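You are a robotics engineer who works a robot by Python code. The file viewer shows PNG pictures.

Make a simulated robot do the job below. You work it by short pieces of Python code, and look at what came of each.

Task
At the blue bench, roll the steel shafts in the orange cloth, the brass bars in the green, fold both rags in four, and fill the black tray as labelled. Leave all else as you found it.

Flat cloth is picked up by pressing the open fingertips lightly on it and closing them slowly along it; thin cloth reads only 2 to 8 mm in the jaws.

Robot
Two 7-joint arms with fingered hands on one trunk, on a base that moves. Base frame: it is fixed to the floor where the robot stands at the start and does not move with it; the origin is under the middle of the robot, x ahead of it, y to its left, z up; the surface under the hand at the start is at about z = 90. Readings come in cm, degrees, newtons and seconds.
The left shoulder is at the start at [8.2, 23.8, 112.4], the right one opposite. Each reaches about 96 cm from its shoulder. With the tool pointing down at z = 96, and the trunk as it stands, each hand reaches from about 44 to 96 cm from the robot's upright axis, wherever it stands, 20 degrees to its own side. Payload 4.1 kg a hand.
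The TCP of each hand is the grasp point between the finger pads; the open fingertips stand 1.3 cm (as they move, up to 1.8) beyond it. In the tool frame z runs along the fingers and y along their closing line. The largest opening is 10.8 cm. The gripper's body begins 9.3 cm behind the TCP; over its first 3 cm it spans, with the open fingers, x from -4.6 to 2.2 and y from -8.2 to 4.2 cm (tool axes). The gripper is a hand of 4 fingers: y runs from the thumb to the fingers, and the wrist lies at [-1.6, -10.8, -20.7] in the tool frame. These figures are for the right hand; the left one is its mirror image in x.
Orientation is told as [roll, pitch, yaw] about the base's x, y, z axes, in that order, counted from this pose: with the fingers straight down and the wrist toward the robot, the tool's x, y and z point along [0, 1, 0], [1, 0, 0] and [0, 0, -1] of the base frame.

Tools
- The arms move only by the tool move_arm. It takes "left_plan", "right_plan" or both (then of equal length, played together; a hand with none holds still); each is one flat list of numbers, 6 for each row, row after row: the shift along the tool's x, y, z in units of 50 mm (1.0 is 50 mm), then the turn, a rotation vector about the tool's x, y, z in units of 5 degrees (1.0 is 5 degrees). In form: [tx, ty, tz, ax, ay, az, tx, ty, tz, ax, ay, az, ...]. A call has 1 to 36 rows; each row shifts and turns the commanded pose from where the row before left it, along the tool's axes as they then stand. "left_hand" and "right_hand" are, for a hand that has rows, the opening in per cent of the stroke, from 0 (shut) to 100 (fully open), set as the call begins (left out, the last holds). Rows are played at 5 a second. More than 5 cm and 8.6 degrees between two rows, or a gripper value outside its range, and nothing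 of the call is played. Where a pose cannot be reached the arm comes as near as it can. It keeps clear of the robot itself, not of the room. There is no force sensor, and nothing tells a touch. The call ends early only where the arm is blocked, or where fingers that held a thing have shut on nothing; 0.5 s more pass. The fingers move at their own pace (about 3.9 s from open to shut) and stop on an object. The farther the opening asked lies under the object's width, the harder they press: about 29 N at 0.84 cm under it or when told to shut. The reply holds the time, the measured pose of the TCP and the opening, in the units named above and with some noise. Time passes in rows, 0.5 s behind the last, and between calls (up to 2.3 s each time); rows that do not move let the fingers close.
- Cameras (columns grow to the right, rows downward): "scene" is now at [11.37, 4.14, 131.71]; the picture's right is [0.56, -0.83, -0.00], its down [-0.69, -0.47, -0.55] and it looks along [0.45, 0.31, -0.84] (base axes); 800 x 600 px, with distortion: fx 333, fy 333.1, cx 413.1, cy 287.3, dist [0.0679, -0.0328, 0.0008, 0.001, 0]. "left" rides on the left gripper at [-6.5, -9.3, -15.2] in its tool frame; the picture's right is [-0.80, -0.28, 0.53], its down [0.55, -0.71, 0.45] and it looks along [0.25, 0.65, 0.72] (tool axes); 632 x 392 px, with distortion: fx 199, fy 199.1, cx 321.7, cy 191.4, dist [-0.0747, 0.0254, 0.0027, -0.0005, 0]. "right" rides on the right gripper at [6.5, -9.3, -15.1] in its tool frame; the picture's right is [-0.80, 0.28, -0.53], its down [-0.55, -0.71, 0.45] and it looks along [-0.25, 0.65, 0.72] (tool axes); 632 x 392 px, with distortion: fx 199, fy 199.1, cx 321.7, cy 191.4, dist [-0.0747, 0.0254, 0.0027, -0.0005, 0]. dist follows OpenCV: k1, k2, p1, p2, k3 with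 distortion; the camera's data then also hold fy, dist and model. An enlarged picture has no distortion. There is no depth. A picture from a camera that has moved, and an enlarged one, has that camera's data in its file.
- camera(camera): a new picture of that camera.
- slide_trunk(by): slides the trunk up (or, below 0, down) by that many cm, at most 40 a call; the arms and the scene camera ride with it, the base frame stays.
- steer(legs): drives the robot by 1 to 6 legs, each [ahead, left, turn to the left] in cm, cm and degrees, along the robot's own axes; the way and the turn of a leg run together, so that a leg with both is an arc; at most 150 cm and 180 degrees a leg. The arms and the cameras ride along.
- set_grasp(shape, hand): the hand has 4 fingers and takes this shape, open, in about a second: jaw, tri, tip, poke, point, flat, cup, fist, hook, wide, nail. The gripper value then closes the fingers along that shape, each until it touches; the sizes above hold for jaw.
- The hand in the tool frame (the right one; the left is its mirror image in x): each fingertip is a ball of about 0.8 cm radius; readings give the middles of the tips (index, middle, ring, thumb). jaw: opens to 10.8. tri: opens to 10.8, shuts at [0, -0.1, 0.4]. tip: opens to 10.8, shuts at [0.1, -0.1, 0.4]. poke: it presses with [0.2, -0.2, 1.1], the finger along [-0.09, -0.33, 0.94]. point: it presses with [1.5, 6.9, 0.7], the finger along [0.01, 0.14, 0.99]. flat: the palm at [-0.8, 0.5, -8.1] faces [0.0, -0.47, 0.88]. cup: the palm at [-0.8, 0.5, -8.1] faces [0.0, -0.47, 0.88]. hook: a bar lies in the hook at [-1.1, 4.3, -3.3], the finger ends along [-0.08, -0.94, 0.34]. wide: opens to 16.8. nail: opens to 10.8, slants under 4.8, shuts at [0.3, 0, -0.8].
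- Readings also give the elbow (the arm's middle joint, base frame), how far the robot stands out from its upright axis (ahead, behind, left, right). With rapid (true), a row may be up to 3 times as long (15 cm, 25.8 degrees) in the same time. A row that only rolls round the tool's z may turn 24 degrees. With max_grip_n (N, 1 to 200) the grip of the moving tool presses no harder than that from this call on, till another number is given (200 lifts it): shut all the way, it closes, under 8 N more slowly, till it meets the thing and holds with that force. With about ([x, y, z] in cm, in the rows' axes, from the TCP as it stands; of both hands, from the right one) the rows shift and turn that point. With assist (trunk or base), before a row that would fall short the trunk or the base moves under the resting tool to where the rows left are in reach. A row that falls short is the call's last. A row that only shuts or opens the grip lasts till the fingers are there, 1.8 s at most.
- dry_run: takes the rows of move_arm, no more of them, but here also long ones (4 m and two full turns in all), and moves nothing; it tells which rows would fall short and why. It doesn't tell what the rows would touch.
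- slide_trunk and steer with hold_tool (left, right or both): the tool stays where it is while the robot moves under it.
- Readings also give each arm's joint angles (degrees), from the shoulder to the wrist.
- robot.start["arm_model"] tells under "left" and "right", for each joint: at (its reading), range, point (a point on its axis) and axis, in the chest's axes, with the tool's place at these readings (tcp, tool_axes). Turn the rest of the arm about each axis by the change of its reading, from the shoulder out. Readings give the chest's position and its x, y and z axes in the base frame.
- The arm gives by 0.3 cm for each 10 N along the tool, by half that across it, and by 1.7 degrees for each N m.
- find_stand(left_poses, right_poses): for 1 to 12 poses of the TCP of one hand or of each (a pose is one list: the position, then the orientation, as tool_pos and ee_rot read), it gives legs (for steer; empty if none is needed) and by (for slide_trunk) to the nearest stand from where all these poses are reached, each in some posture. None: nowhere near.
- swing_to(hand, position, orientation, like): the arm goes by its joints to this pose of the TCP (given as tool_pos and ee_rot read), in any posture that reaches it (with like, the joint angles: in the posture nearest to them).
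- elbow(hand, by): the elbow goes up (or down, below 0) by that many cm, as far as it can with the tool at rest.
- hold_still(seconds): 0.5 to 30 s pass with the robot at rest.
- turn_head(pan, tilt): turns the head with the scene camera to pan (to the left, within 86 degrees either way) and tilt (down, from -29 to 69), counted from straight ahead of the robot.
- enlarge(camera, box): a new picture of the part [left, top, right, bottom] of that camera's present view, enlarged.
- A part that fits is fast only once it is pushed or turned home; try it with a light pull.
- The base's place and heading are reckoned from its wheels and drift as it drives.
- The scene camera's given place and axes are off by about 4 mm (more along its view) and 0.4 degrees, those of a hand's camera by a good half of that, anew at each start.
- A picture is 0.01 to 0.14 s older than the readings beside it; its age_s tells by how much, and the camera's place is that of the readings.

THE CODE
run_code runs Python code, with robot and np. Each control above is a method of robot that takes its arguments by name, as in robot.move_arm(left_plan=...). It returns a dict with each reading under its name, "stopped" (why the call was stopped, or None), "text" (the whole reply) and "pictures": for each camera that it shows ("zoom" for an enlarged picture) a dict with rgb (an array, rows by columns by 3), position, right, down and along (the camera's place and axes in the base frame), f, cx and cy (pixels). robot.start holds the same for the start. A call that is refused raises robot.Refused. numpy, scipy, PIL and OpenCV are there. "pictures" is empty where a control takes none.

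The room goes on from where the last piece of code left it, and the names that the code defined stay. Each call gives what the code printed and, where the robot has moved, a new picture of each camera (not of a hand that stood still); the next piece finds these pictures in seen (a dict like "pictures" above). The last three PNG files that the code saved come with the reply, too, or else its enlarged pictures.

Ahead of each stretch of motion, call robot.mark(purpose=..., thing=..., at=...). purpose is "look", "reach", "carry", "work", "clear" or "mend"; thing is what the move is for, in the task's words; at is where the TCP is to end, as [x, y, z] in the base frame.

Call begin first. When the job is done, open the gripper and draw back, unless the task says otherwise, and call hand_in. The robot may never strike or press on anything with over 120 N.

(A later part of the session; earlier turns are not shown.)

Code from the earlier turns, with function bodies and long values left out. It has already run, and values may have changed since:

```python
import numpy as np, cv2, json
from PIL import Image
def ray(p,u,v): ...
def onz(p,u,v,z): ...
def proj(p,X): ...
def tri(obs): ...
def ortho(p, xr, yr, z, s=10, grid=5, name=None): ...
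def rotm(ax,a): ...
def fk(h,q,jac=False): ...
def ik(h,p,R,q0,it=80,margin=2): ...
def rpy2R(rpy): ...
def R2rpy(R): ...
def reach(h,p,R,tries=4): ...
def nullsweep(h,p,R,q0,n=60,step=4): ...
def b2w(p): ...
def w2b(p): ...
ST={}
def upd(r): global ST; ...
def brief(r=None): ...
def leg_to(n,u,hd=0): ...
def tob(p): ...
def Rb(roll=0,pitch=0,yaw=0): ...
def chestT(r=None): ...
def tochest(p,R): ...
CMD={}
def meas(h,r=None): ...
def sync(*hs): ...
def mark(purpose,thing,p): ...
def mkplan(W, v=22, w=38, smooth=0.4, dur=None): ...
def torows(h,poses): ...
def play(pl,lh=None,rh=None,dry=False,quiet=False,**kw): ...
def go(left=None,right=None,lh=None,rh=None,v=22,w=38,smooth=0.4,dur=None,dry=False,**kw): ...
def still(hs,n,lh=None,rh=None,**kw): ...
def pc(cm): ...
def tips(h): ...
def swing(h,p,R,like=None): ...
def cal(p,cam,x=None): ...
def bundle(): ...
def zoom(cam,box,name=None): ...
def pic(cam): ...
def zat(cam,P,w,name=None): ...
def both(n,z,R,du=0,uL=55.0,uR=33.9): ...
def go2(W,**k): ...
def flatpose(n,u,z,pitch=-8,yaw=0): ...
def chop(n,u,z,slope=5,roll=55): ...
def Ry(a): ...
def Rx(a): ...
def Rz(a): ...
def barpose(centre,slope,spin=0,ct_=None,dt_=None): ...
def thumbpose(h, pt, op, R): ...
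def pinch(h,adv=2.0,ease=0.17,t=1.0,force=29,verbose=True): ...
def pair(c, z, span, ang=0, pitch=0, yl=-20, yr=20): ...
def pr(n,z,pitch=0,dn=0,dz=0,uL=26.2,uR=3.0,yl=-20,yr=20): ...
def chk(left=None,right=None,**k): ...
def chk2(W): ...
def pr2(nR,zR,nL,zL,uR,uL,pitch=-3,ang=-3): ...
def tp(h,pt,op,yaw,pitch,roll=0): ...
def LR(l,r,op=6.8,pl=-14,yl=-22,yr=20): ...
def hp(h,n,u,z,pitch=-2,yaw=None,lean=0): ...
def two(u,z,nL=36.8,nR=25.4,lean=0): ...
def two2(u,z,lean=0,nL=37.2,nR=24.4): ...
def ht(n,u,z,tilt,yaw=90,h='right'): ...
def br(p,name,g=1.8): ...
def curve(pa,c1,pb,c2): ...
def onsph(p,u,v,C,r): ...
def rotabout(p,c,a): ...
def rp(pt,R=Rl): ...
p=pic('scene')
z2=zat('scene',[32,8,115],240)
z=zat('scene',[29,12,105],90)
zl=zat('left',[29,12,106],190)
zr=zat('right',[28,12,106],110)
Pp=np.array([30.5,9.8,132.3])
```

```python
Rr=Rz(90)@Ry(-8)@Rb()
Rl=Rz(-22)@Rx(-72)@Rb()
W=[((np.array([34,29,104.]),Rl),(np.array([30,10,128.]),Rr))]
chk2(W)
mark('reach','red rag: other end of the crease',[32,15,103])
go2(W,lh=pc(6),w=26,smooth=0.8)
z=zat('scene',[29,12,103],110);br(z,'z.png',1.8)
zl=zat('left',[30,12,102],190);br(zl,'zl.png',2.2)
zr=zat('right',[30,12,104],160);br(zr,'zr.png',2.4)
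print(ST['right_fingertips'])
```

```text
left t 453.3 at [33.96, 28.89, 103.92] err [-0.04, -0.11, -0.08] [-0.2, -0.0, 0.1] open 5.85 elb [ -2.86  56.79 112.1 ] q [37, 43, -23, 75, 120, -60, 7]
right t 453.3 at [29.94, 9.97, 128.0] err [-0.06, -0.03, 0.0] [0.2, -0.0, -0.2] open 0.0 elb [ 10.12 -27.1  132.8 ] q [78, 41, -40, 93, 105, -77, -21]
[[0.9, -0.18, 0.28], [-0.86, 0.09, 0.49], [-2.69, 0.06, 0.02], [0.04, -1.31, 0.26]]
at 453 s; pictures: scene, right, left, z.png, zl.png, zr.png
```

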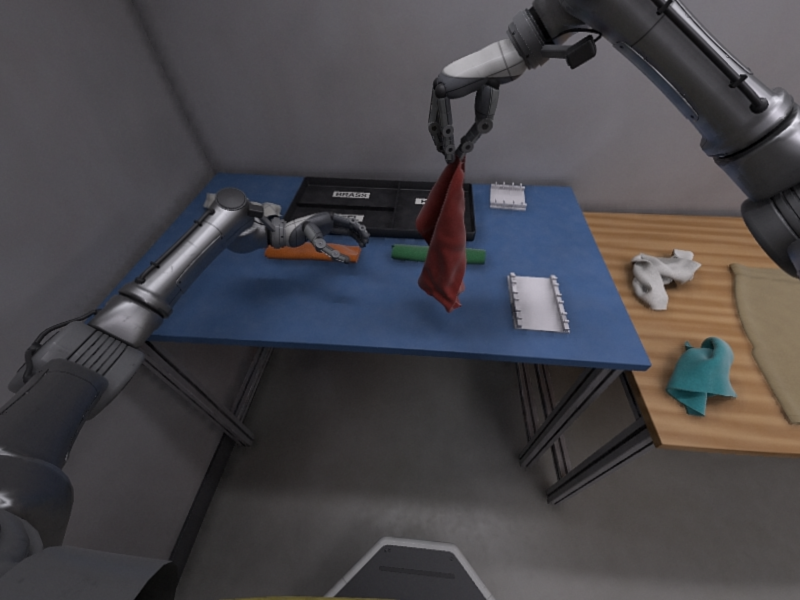

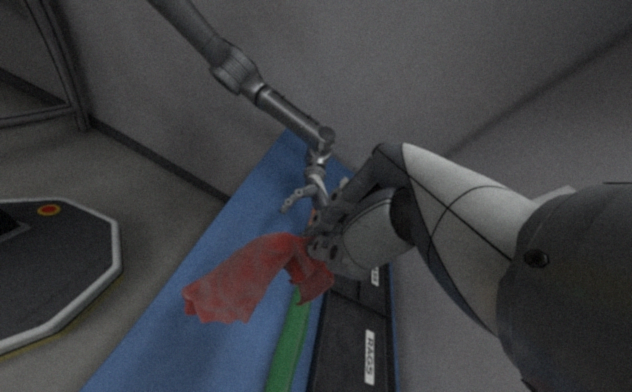

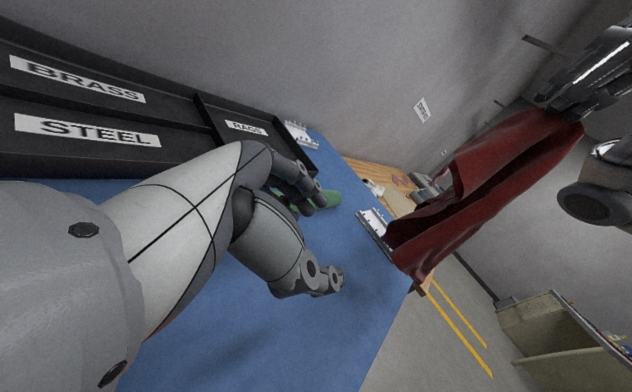

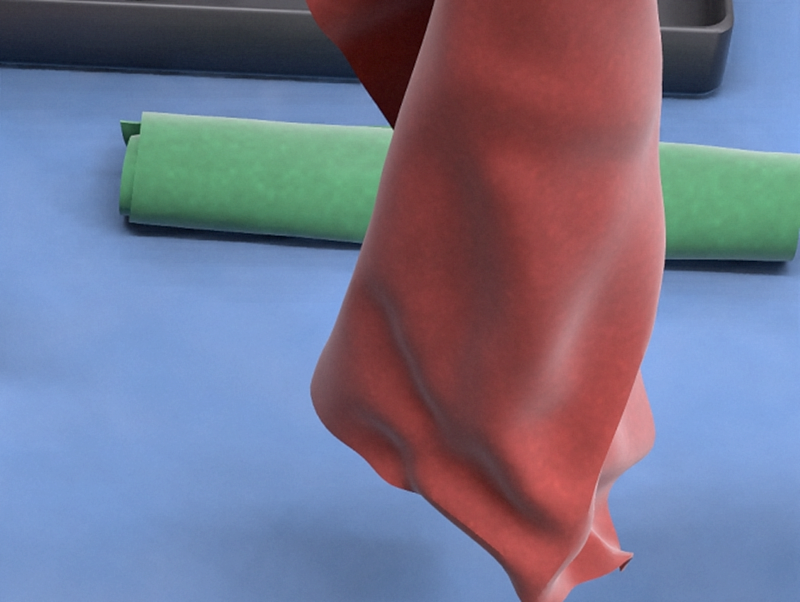

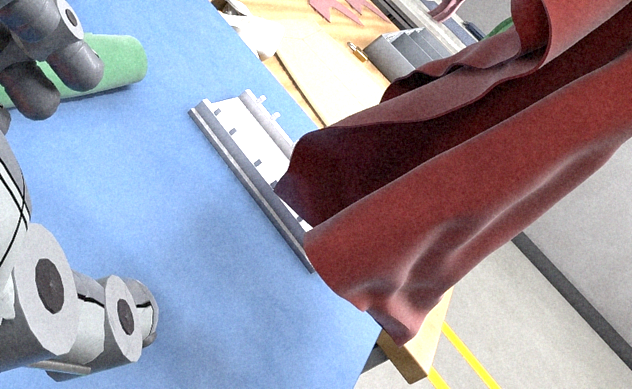

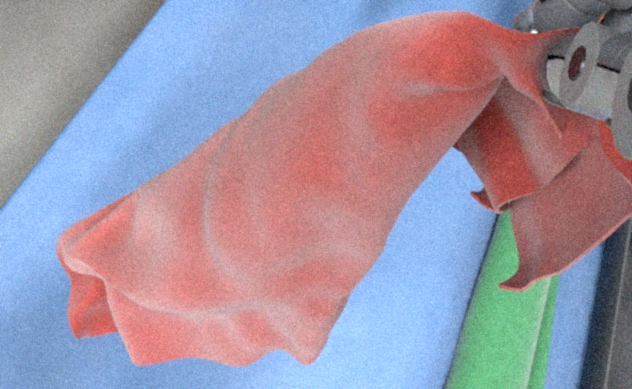

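```python
print('ridge',tri([(z,311,392),(zl,306,240)]))
curve(z,[(312,405),(330,430),(360,455),(390,483),(420,495),(470,535),(505,570)],zl,[(305,243),(312,265),(330,288),(352,305),(372,315),(385,332),(402,347)])
curve(z,[(320,360),(345,300),(370,215),(395,128)],zl,[(308,232),(330,215),(380,188),(440,158),(520,122),(600,85)])
print('spike',tri([(z,623,570),(zr,72,338)]))
Pp=np.array([30,9.7,127.4])
for r_0 in(28,30,32): print(r_0,'corner',onsph(zl,298,140,Pp,r_0),'valley',onsph(zl,273,190,Pp,r_0))
```

```text
ridge (array([ 27.86,  14.26, 100.87]), [0.57, 0.57])
(312, 405) [321. 277.] [ 26.7  14.4 100.8] [0.0, 0.0]
(330, 430) [331. 289.] [ 25.9  13.8 100.6] [0.0, 0.0]
(360, 455) [343. 298.] [ 25.3  12.9 100.3] [0.0, 0.0]
(390, 483) [360. 309.] [ 24.4  11.9 100.3] [0.0, 0.0]
(420, 495) [354. 306.] [24.5 11.1 99.7] [0.0, 0.0]
(470, 535) [374. 318.] [23.3  9.6 99.5] [0.0, 0.0]
(505, 570) [382. 328.] [22.5  8.5 99. ] [0.01, 0.01]
(320, 360) [308. 232.] [ 28.3  14.2 101.4] [0.27, 0.27]
(345, 300) [343. 208.] [ 28.5  13.6 103.4] [0.01, 0.01]
(370, 215) [421. 167.] [ 28.   12.9 107.2] [0.02, 0.02]
(395, 128) [513. 125.] [ 27.4  12.4 111. ] [0.01, 0.01]
spike (array([24.29,  4.77, 97.02]), [0.23, 0.23])
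28 corner [array([ 30.7,  32. , 110.5]), array([ 32.7,   3.4, 100.2])] valley [array([ 30.3,  30.7, 108.9]), array([31. ,  9.5, 99.4])]
30 corner [array([ 30.5,  35.2, 111.6]), array([32.9,  0.2, 99.1])] valley [array([ 30.2,  34.5, 110.6]), array([31.1,  5.6, 97.7])]
32 corner [array([ 30.3,  38.1, 112.6]), array([33.1, -2.7, 98.1])] valley [array([ 30.1,  37.8, 112. ]), array([31.2,  2.4, 96.3])]
at 453 s; pictures: none, as the robot has not moved
```

```python
Rl=Rz(-10)@Rx(-76)@Rb();pd=Rl[:,2];G=np.array([27.9,12.4,102.7])
Wl=[(G-6*pd,Rl),(G,Rl)]
chk(left=Wl)
mark('reach','red rag: other end of the crease',G)
go(left=Wl,lh=pc(6.2),v=[16,8])
z=zat('scene',[28,13,103],90);br(z,'z.png',1.8)
zl=zat('left',[28,12,102],190);br(zl,'zl.png',2.2)
print(tips('left'))
```

```text
left t 455.8 at [27.89, 12.36, 102.61] err [-0.01, -0.04, -0.09] [0.2, -0.1, -0.3] open 6.15 elb [ -5.79  56.45 108.8 ] q [32, 42, -46, 106, 80, -18, 52]
[[ 31.67  11.03 103.36]
 [ 31.64  11.51 101.53]
 [ 31.89  12.31  99.9 ]
 [ 23.97  12.86 102.07]]
at 456 s; pictures: scene, left, z.png, zl.png
```

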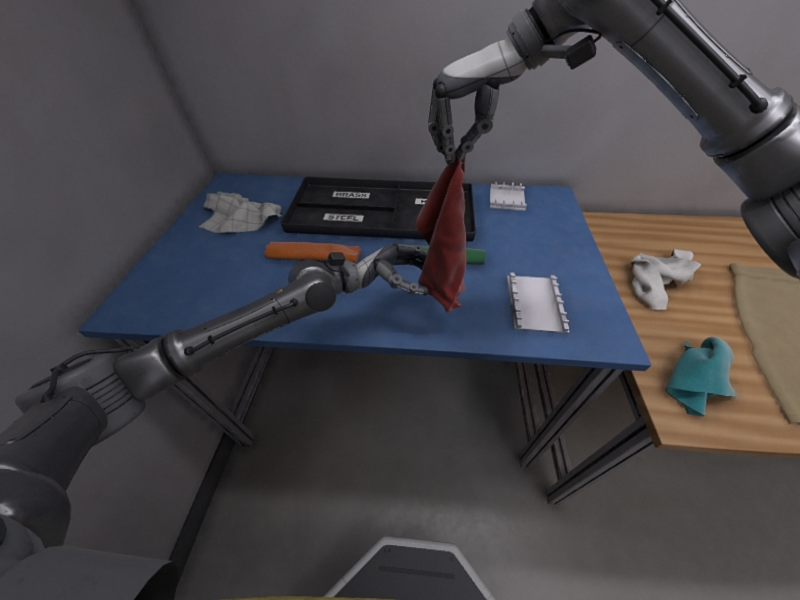

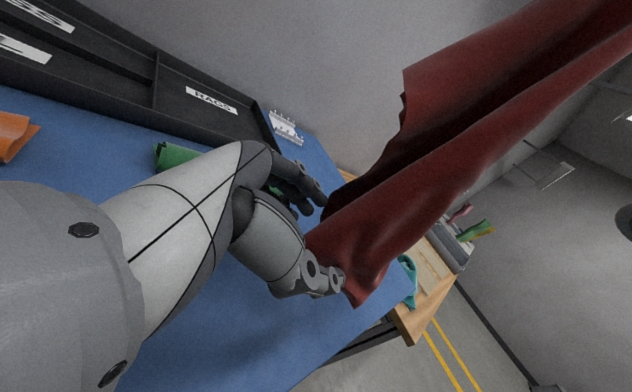

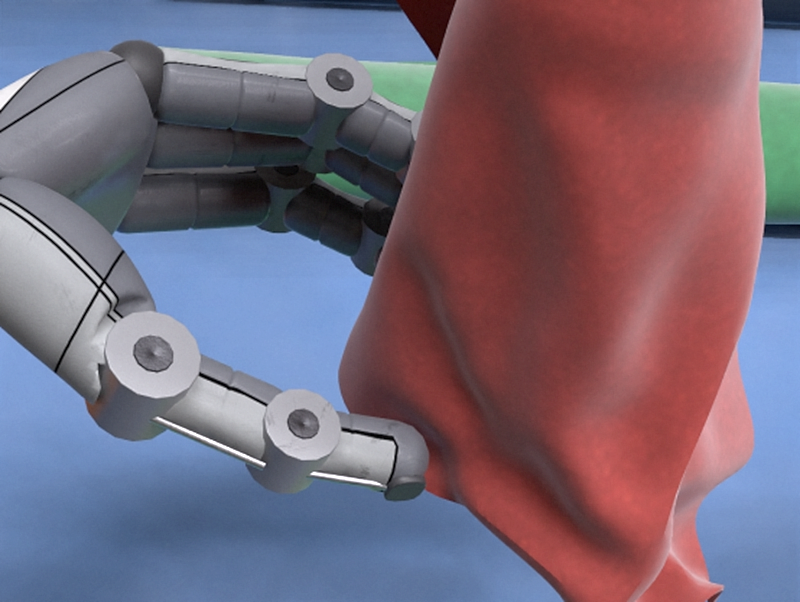

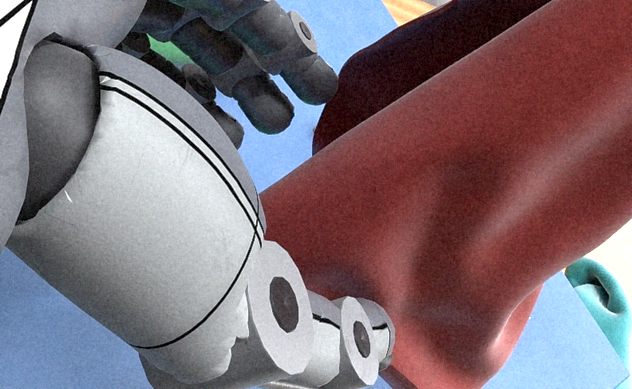

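```python
still(['left'],12,lh=0,max_grip_n=29)
print(ST['left_fingertips'])
c0=np.array([28.8,11.3,115.3]);W=[]
for f_,ang in((0.25,25),(0.5,47),(0.75,69),(1.0,90)):
    c_=c0+(np.array([27,17,113.])-c0)*f_;d_=np.array([0,np.sin(np.radians(ang)),-np.cos(np.radians(ang))])*12.0
    W.append(((c_+d_,Rz(-10-8*f_)@Rx(-76*(1-f_)-8*f_)@Ry(-5*f_)@Rb()),(c_-d_,Rz(90-72*f_)@Ry(-8+3*f_)@Rb())))
chk2(W)
mark('work','red rag: hang it in half',W[-1][0][0])
go2(W,w=28,smooth=0.7)
z=zat('scene',[27,17,104],230);br(z,'z.png',1.6)
print(ST['left_fingertips'],ST['right_fingertips'])
```

```text
left t 461.3 at [27.9, 12.38, 102.63] err [-0.0, -0.02, -0.07] [0.2, -0.1, -0.3] open 0.0 elb [ -5.79  56.45 108.8 ] q [32, 42, -46, 106, 80, -18, 52]
[[-1.05, 0.16, 0.47], [1.02, 0.3, 0.5], [2.73, 0.09, 0.06], [-0.07, -0.93, 0.41]]
left t 465.3 at [26.94, 28.96, 112.98] err [-0.06, -0.04, -0.02] [0.0, 0.3, -0.0] open 0.0 elb [ -3.4   64.72 126.8 ] q [53, 66, -51, 129, 51, -65, 61]
right t 465.3 at [26.92, 4.93, 112.93] err [-0.08, -0.07, -0.07] [-0.3, 0.1, -0.0] open 0.0 elb [  6.06 -32.   123.  ] q [61, 44, -58, 126, 39, -86, 68]
[[-1.05, 0.16, 0.47], [1.0, 0.18, 0.5], [2.73, 0.09, 0.06], [-0.19, -0.88, 0.23]] [[0.91, -0.09, 0.31], [-0.92, 0.0, 0.49], [-2.69, 0.06, 0.02], [0.04, -1.31, 0.26]]
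at 466 s; pictures: scene, right, left, z.png
```

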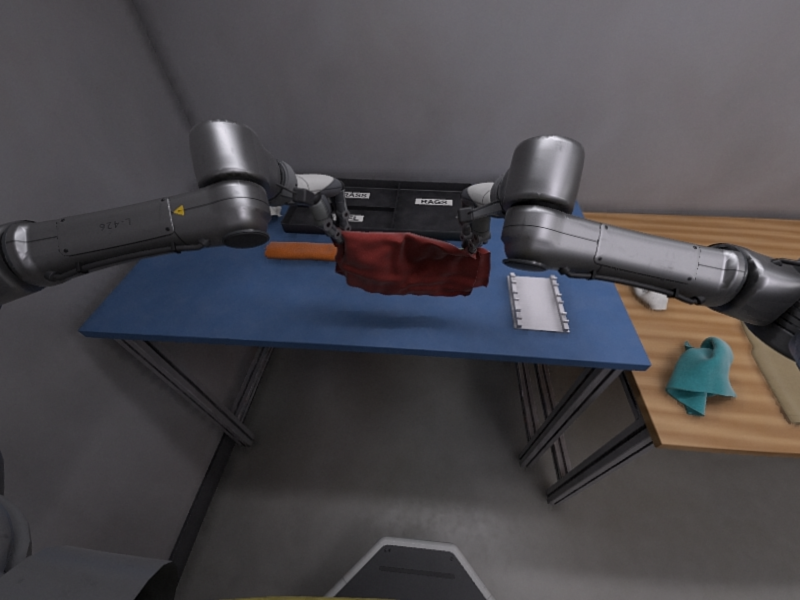

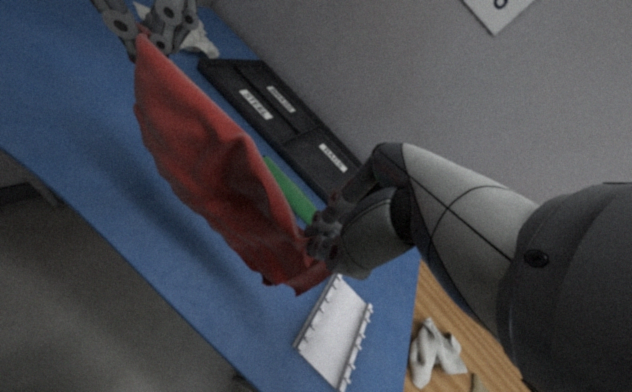

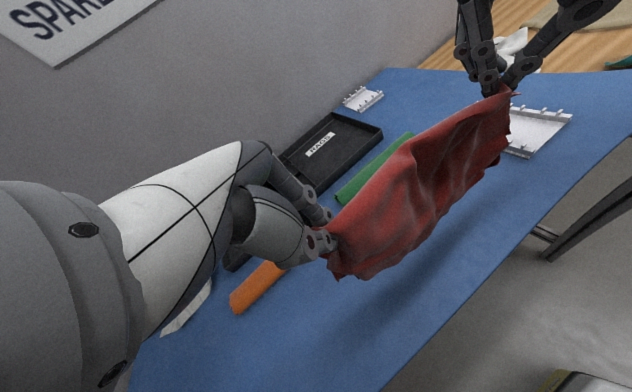

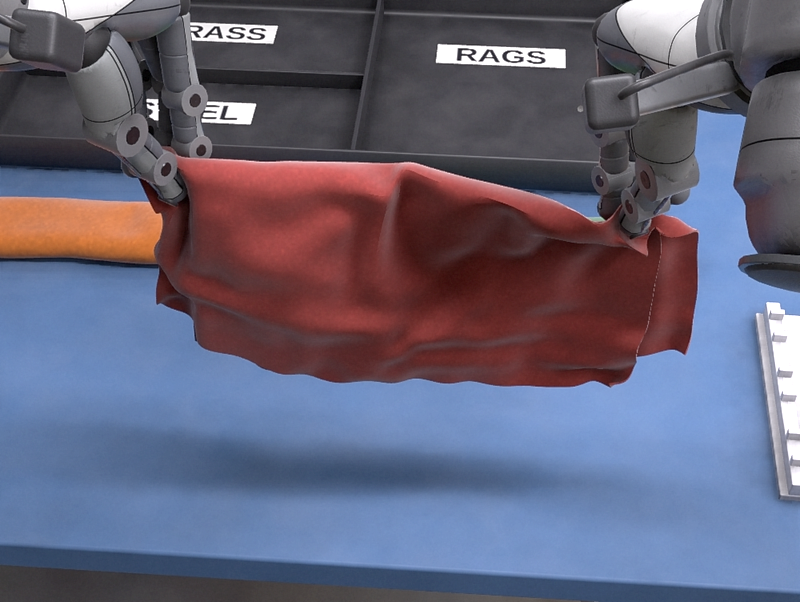

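```python
z=zat('scene',[27,6,106],90);br(z,'z.png',1.9)
zr=zat('right',[27,7,102],130);br(zr,'zr.png',2.6)
zl=zat('left',[27,27,102],150);br(zl,'zl.png',2.2)
zL=zat('scene',[27,28,106],90)
```

```text
at 466 s; pictures: z.png, zr.png, zl.png
```

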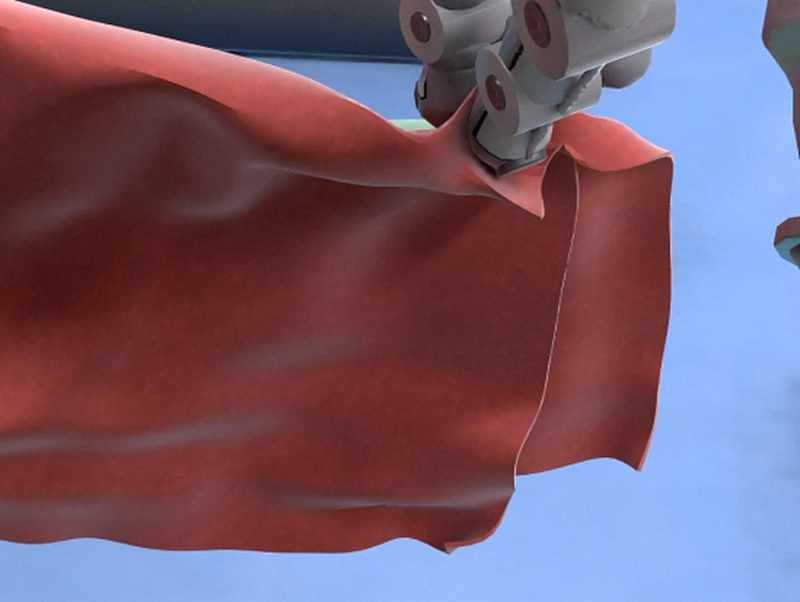

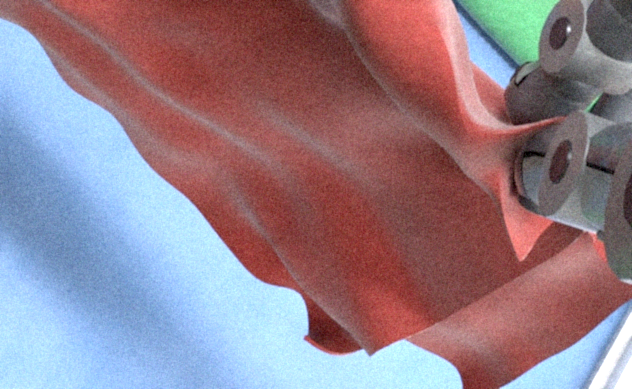

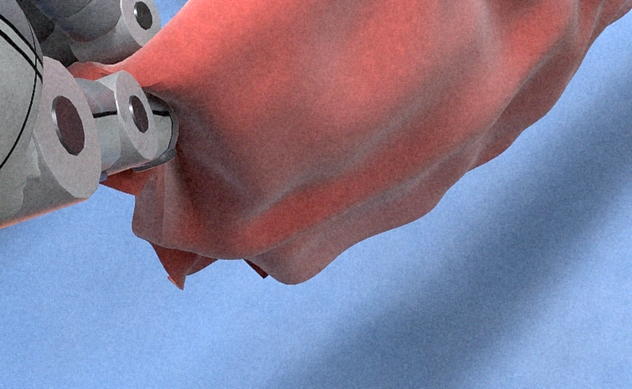

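```python
br(zL,'zL.png',1.9)
print('near R',tri([(z,448,552),(zr,305,339)]))
zr2=zat('right',[27,3,104],130);br(zr2,'zr.png',2.6)
curve(z,[(400,540),(300,551),(200,550),(100,539),(20,542)],zr,[(305,339),(300,293),(255,275),(215,230),(190,195),(150,165),(115,120),(65,75),(40,40),(0,15)])
```

```text
near R (array([ 24.53,   4.39, 100.33]), [0.01, 0.01])
(400, 540) [294. 291.] [25.5  5.4 99.5] [0.02, 0.02]
(300, 551) [226. 242.] [25.2  7.7 99.3] [0.02, 0.02]
(200, 550) [175. 183.] [25.5 10.1 98.7] [0.01, 0.01]
(100, 539) [116. 121.] [25.4 12.5 99. ] [0.01, 0.01]
(20, 542) [67. 77.] [25.4 14.4 98.7] [0.01, 0.01]
at 466 s; pictures: zL.png, zr.png
```

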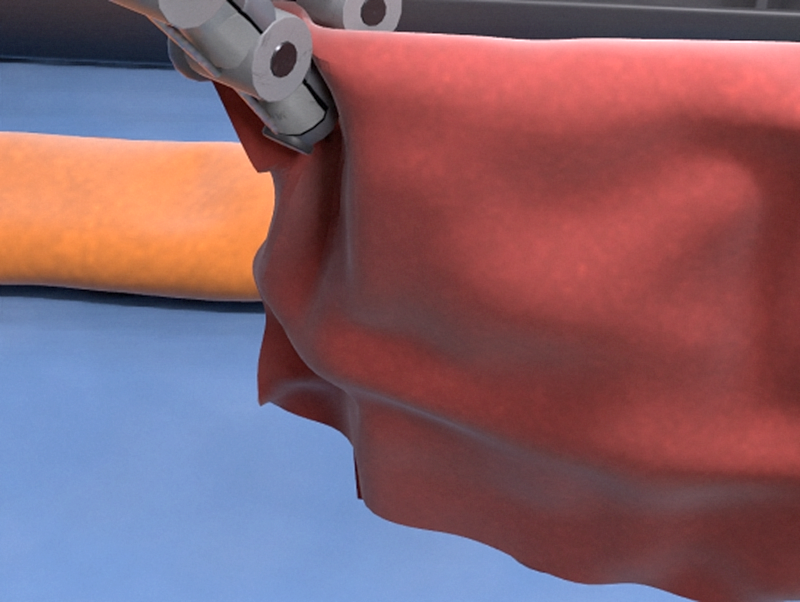

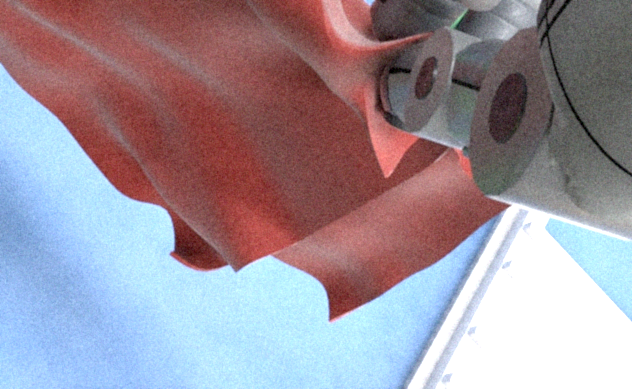

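```python
print('far R',tri([(z,641,470),(zr2,330,321)]),'bendR',tri([(z,672,157),(zr2,505,210)]))
print('L a',tri([(zL,260,405),(zl,183,289)]),'L b',tri([(zL,360,498),(zl,265,278)]))
curve(zL,[(375,515),(440,532),(520,562),(600,584),(700,598)],zl,[(270,275),(290,284),(320,272),(360,240),(420,215),(470,170),(520,130),(570,70)])
```

```text
far R (array([ 25.45,   0.29, 102.52]), [0.05, 0.05]) bendR (array([ 25.59,   1.31, 111.71]), [0.23, 0.23])
L a (array([ 27.68,  32.29, 101.53]), [0.08, 0.08]) L b (array([27.13, 30.11, 99.  ]), [0.09, 0.09])
(375, 515) [299. 280.] [26.  29.3 99.8] [0.0, 0.0]
(440, 532) [341. 255.] [25.7 27.7 99.7] [0.0, 0.0]
(520, 562) [392. 227.] [25.4 25.7 99. ] [0.0, 0.0]
(600, 584) [441. 196.] [25.2 23.8 98.7] [0.0, 0.0]
(700, 598) [494. 151.] [25.1 21.3 98.5] [0.02, 0.02]
at 466 s; pictures: none, as the robot has not moved
```

```python
def lay(n,z,pitch,uL=29.8,uR=4.5): 
    return (np.array([n,uL,z]),Ry(pitch)@Rz(-16)@Rb()),(np.array([n,uR,z]),Ry(pitch)@Rz(18)@Rb())
W=[lay(19,110,-8),lay(14.8,105,-10),lay(14.8,99.5,-10),lay(18,98.2,-6),lay(22,97.2,0),lay(25.3,94.8,6),lay(26.7,92.0,10)]
chk2(W)
mark('work','red rag: lay it down in half',W[-1][0][0])
go2(W,v=[13,11,10,9,9,8,6],smooth=0.5)
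z=zat('scene',[22,17,90],200);br(z,'z.png',1.5)
zl=zat('left',[18,20,89],260);br(zl,'zl.png',1.8)
zr=zat('right',[18,14,89],260);br(zr,'zr.png',2.0)
```

```text
left t 471.4 at [26.69, 29.79, 91.94] err [-0.01, -0.01, -0.06] [-0.0, -0.3, -0.2] open 0.0 elb [-9.19 43.69 99.4 ] q [23, 17, -18, 107, 22, -93, 16]
right t 471.4 at [26.68, 4.47, 91.98] err [-0.02, -0.03, -0.02] [-0.1, 0.1, 0.2] open 0.0 elb [  3.75 -30.33 115.59] q [52, 39, -70, 107, 38, -70, 64]
at 471 s; pictures: scene, right, left, z.png, zl.png, zr.png
```

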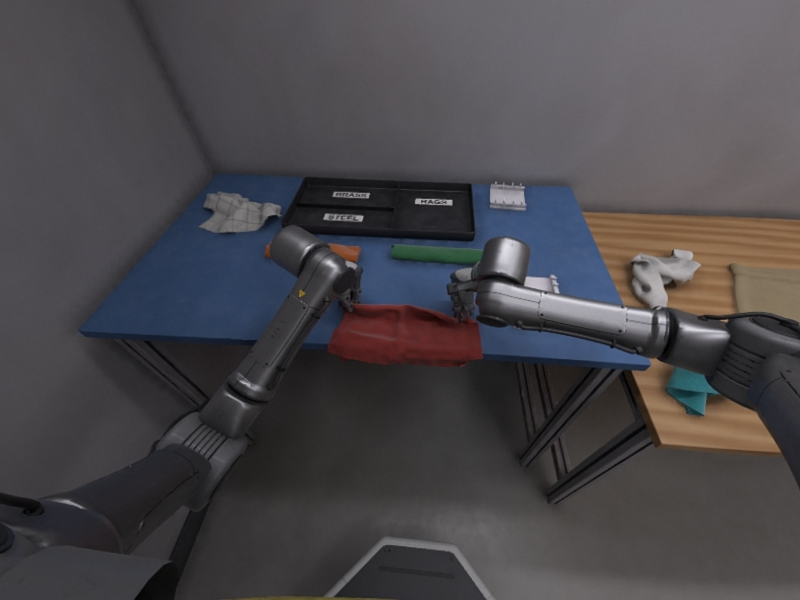

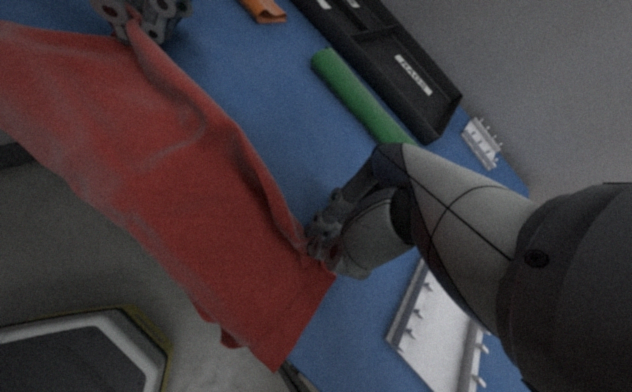

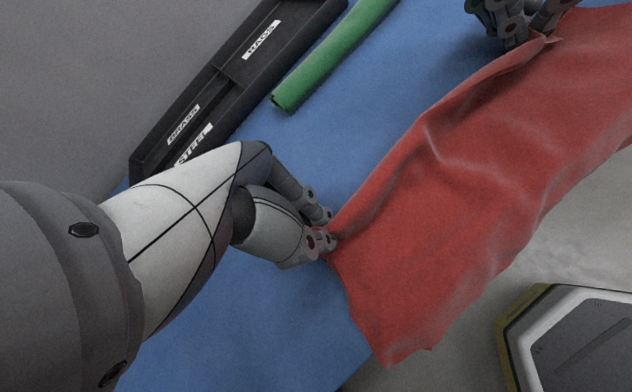

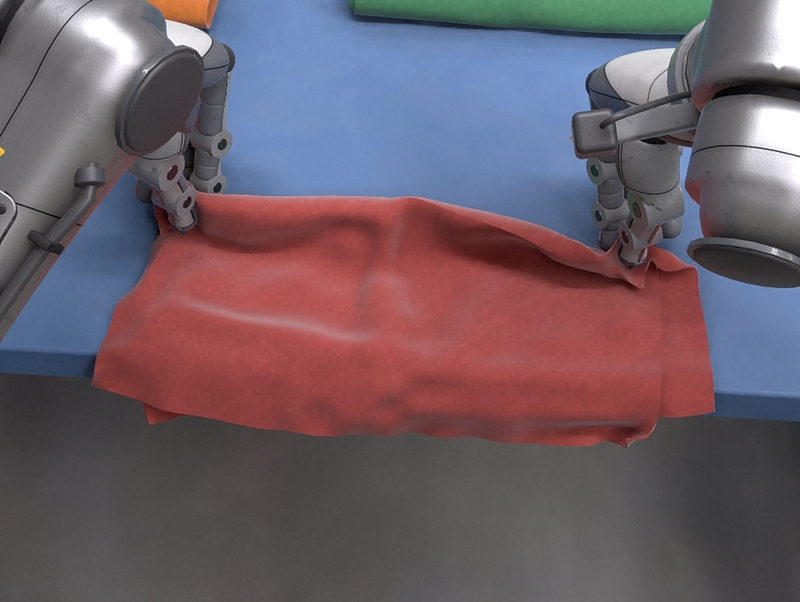

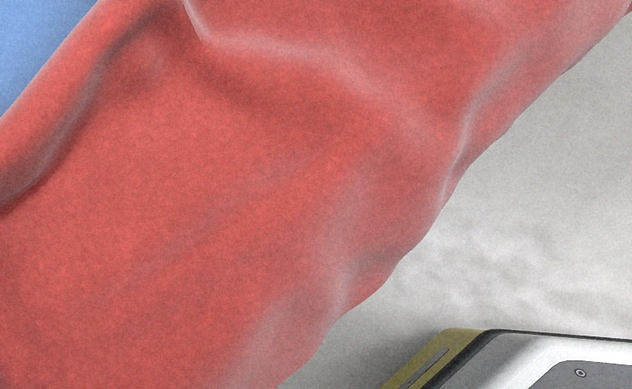

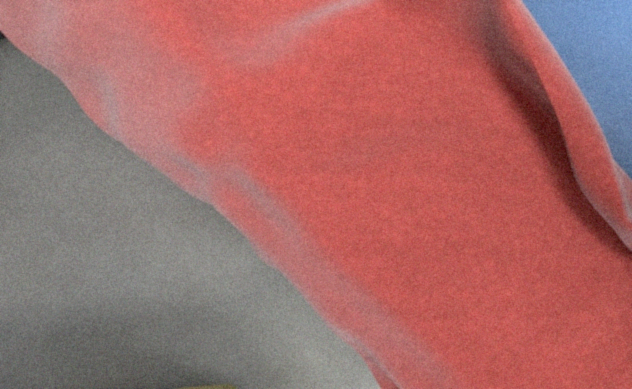

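```python
pl=pic('left');pr_=pic('right')
zl=zoom('left',[350,305,470,380]);zr=zoom('right',[185,300,305,385])
Image.fromarray(np.vstack([br(zl,'t.png',2.0),br(zr,'t.png',2.2)])).save('t.png')
print(tri([(z,93,385),(pl,387,370)]),tri([(z,148,423),(pl,432,349)]))
print(tri([(z,714,412),(pr_,277,372)]),tri([(z,628,446),(pr_,222,342)]))
ortho(z,(10,34),(-4,38),90.2,s=24,grid=2,name='o.png');
```

```text
(array([15.82, 33.42, 89.02]), [0.2, 0.2]) (array([14.61, 30.14, 87.4 ]), [0.01, 0.01])
(array([16.65, -0.51, 89.74]), [0.12, 0.12]) (array([15.29,  3.89, 87.77]), [0.07, 0.07])
at 471 s; pictures: t.png, o.png
```

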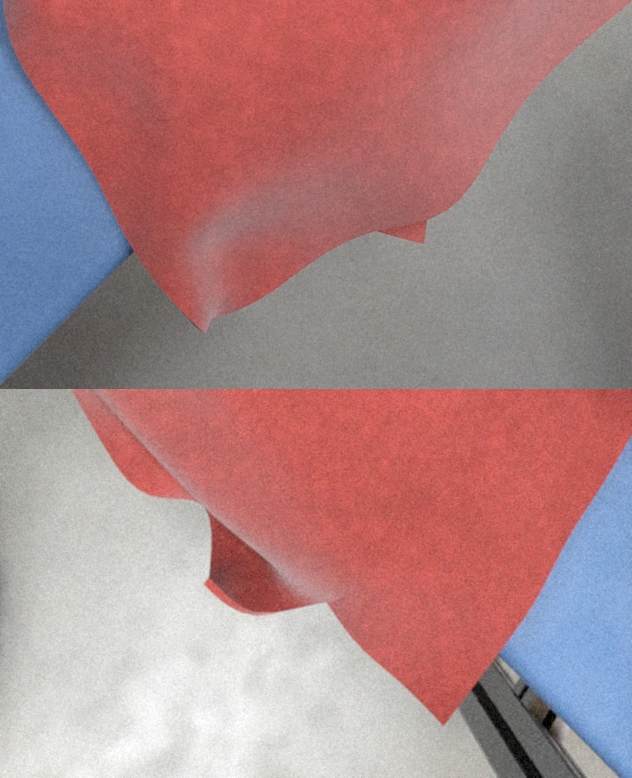

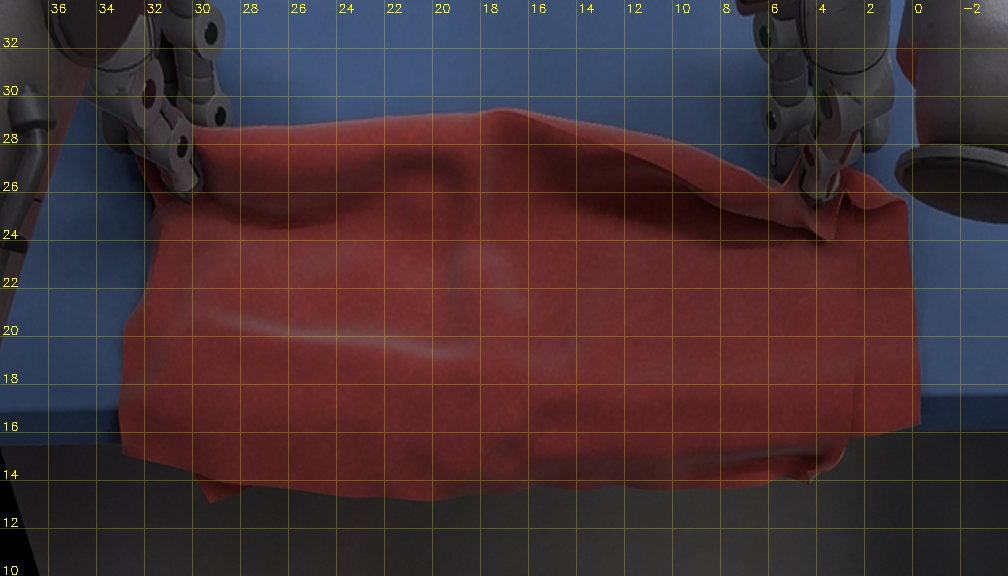

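```python
W=[lay(23.8,96.3,4),lay(18.0,97.4,-5),lay(22,96.5,1),lay(24.5,93.9,8),lay(25.2,91.9,12)]
chk2(W)
mark('work','red rag: lay it down in half',W[-1][0][0])
go2(W,v=[10,10,9,8,6],smooth=0.4)
z=zat('scene',[22,17,90],200);br(z,'z.png',1.5)
pl=pic('left');pr_=pic('right')
```

```text
left t 474.7 at [25.11, 29.83, 91.83] err [-0.09, 0.03, -0.07] [0.1, -0.1, -0.1] open 0.0 elb [-9.76 43.87 99.2 ] q [22, 18, -18, 109, 23, -96, 17]
right t 474.7 at [25.14, 4.48, 91.9] err [-0.06, -0.02, -0.0] [-0.1, -0.1, 0.3] open 0.0 elb [  3.57 -30.59 115.6 ] q [52, 39, -70, 109, 40, -71, 64]
at 475 s; pictures: scene, right, left, z.png
```

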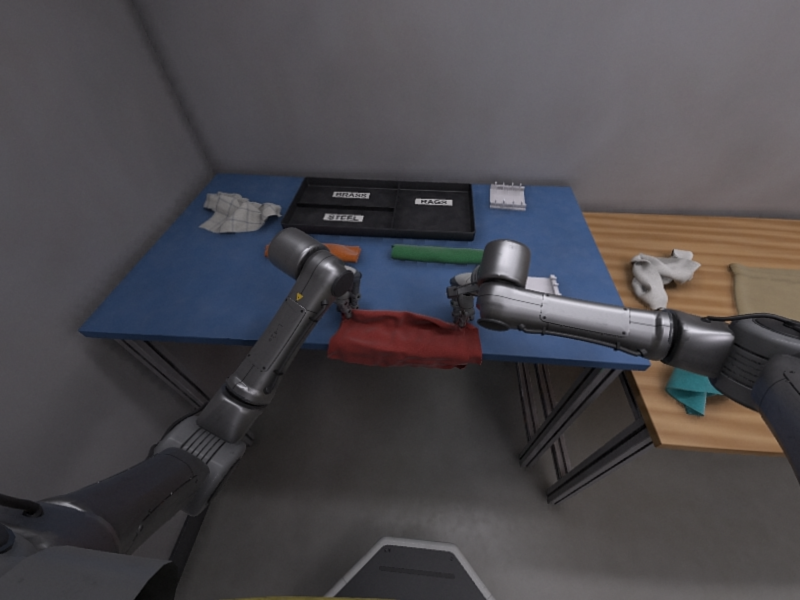

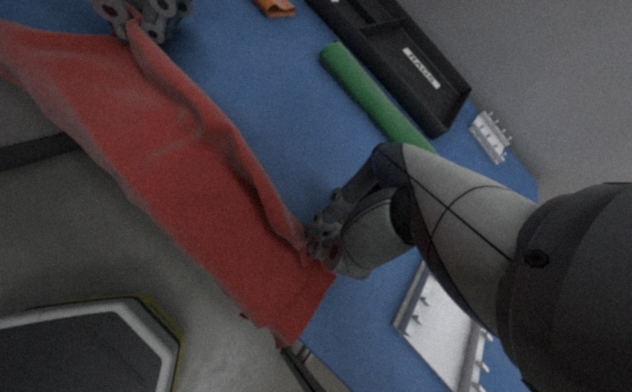

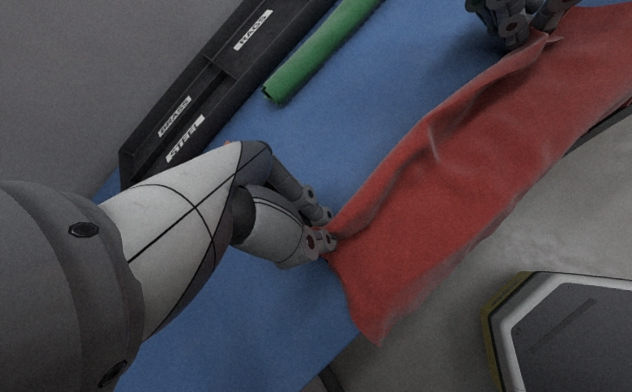

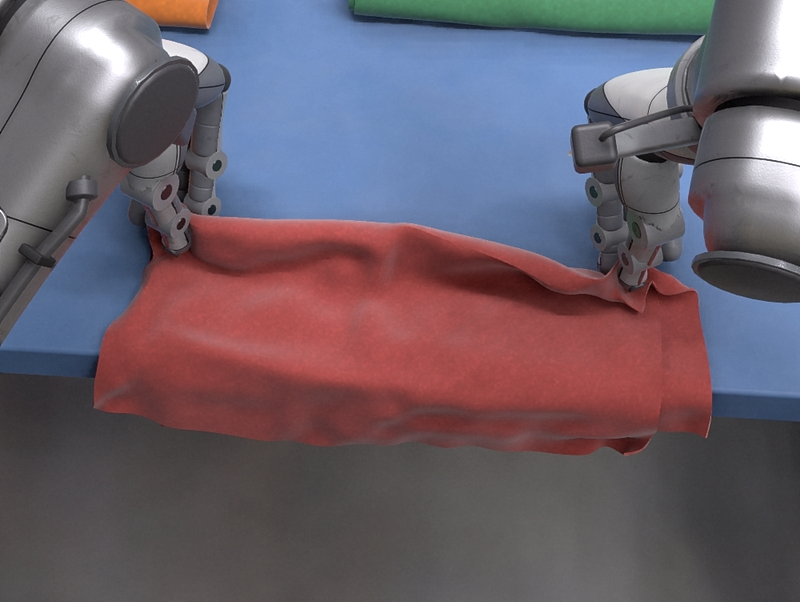

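```python
(pL,RL),(pR,RR)=CMD['left'],CMD['right']
W=[((pL+[1.0,-0.2,0],RL),(pR+[0.6,0.2,0.1],RR)),((pL+[3.6,0,0.0],Ry(4)@Rz(-16)@Rb()),(pR+[0.4,0,1.8],Ry(4)@Rz(18)@Rb())),((pL+[4.5,0,4],Rz(-25)@Rb()),(pR+[-1.5,-0.5,4],Ry(-10)@Rz(18)@Rb()))]
chk2(W)
mark('clear','red rag',W[-1][0][0])
go2(W,lh=pc(3.2),rh=pc(3.2),dur=[1.0,0.6,0.5],smooth=0.3)
z=zat('scene',[22,17,90],200);br(z,'z.png',1.5)
zr=zat('right',[24,6,91],170);br(zr,'zr.png',2.0)
zl=zat('left',[24,6,91],80);br(zl,'zl.png',2.0)
```

```text
left t 478.3 at [29.73, 29.85, 95.8] err [0.03, 0.05, -0.1] [0.3, -0.3, 0.1] open 3.37 elb [ -8.24  45.69 100.7 ] q [24, 21, -18, 109, 26, -86, 8]
right t 478.3 at [23.6, 3.92, 95.83] err [-0.1, -0.08, -0.07] [-0.0, 0.1, -0.1] open 3.23 elb [ -0.03 -33.34 113.1 ] q [45, 42, -73, 121, 8, -74, 74]
at 478 s; pictures: scene, right, left, z.png, zr.png, zl.png
```

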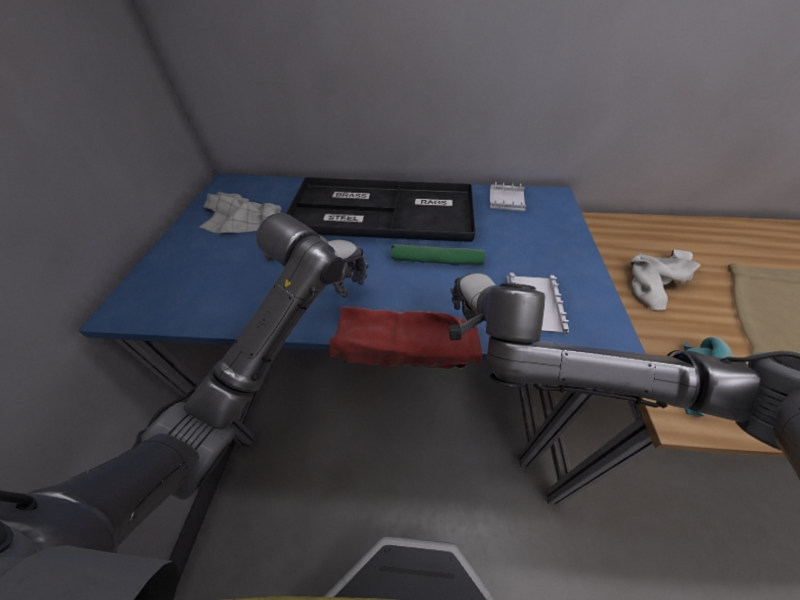

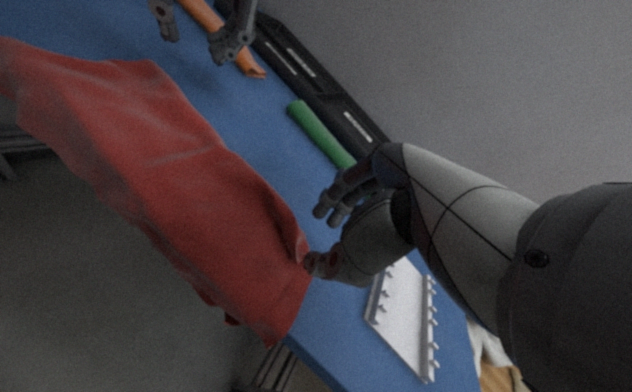

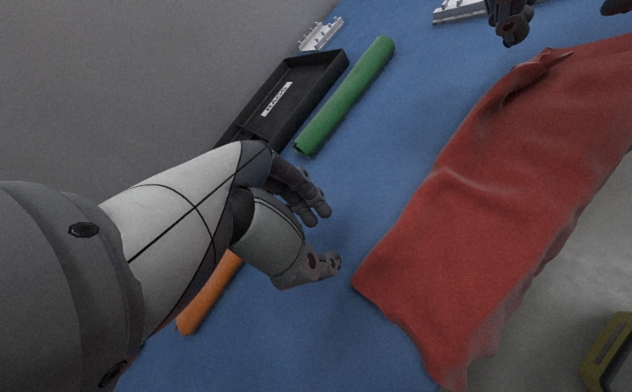

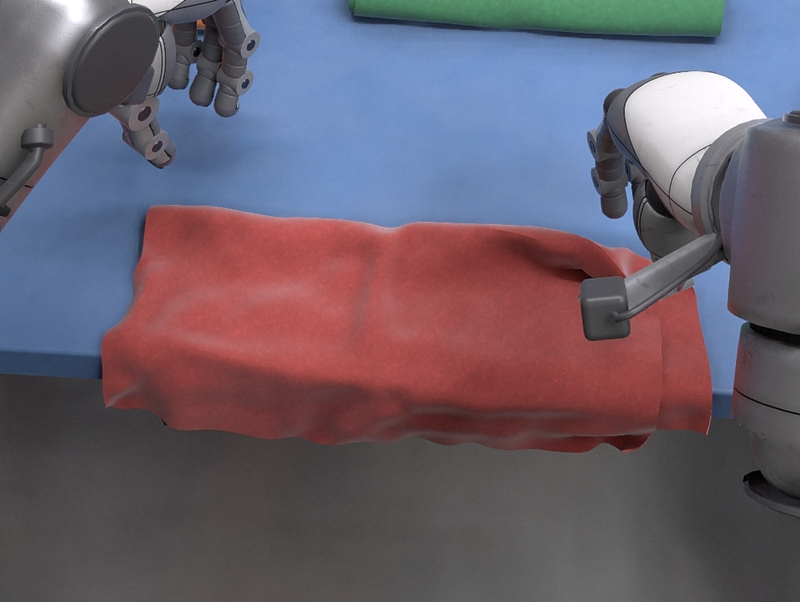

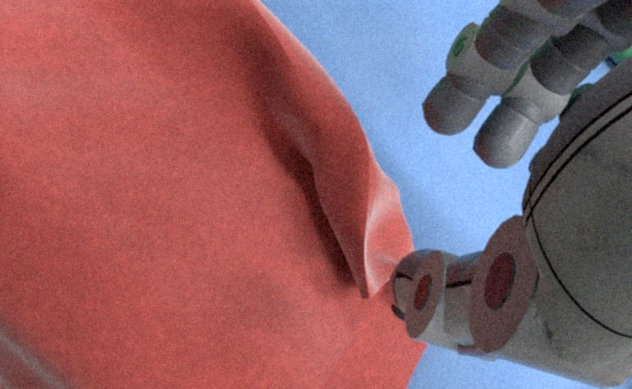

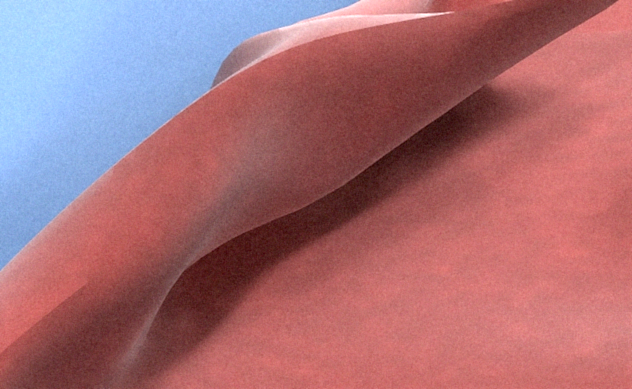

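```python
print(tri([(zr,367,296),(pic('left'),573,52)]))
Wr=[tp('right',q,3.2,10,-22) for q in ([20.8,4.7,92.6],[21.0,4.7,91.1],[26,4.4,91.15],[31,3.6,91.15],[32,3.4,93.5])]
chk(right=Wr)
mark('work','red rag: turn the ear over',Wr[-1][0])
go(right=Wr,v=[10,6,7,7,9],smooth=0.3)
z=zat('scene',[22,17,90],200);br(z,'z.png',1.5)
zr=zat('right',[26,5,91],200);br(zr,'zr.png',2.0)
zl=zat('left',[25,5,91],110);br(zl,'zl.png',2.0)
```

```text
(array([22.29,  3.1 , 91.65]), [0.09, 0.09])
right t 481.6 at [33.96, 3.77, 94.52] err [-0.06, -0.11, -0.11] [-0.3, 0.2, 0.3] open 3.33 elb [  0.5  -30.67 111.3 ] q [44, 37, -71, 102, -6, -61, 82]
at 482 s; pictures: scene, right, z.png, zr.png, zl.png
```

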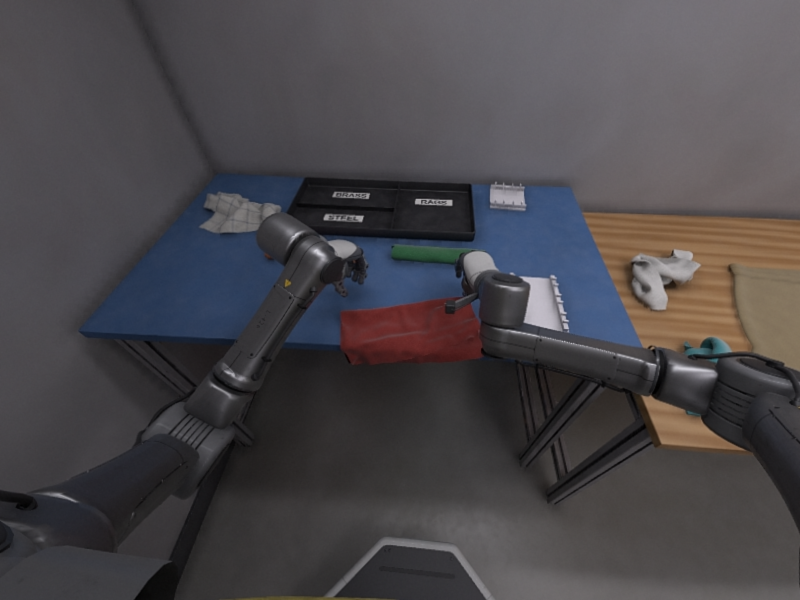

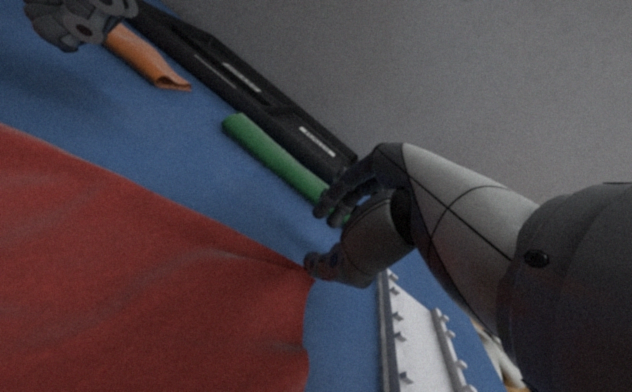

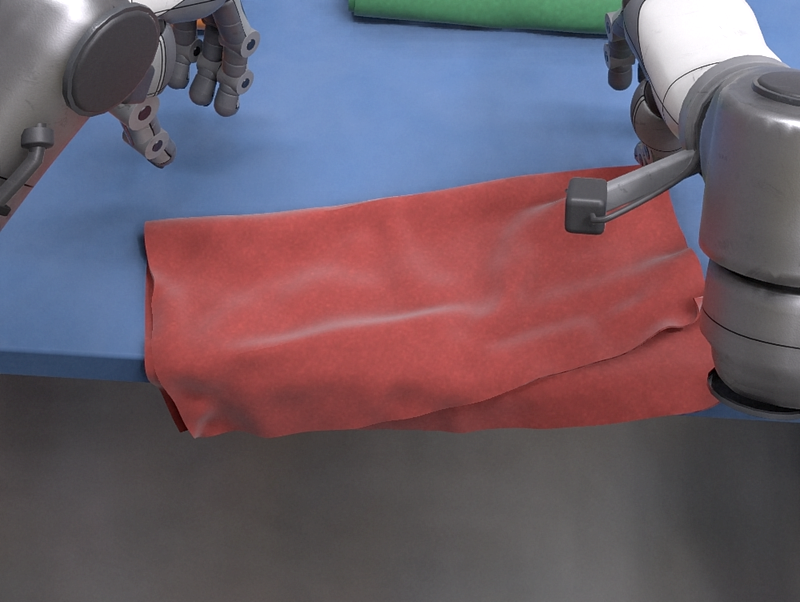

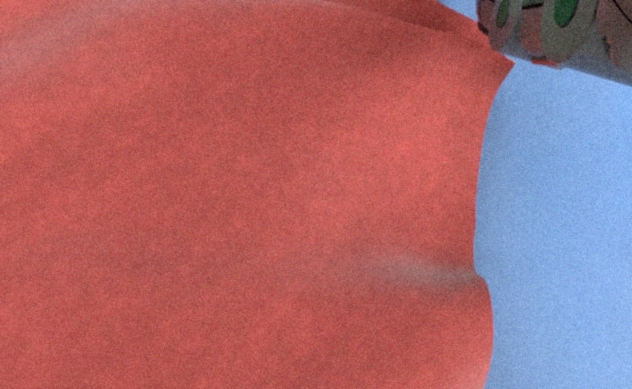

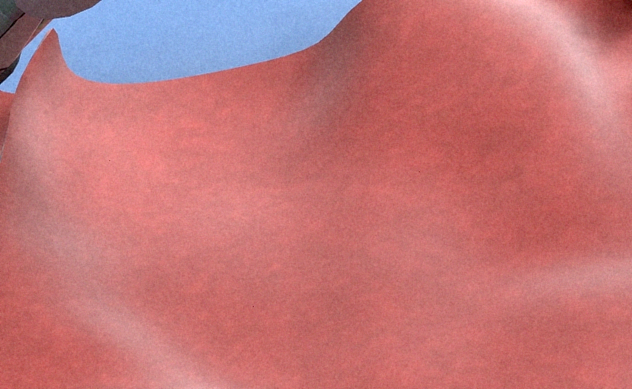

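```python
pl=pic('left');br(pl,'pl.png',1.7)
zl=zat('left',[22,3,90.5],150);br(zl,'zl.png',2.0)
o1=ortho(z,(10,38),(-6,38),90.3,s=22,grid=2)
o2=ortho(pl,(10,38),(-6,38),90.3,s=22,grid=2)
Image.fromarray(np.clip(np.vstack([o1,o2])*1.5,0,255).astype(np.uint8)).save('o.png')
```

```text
at 482 s; pictures: pl.png, zl.png, o.png
```

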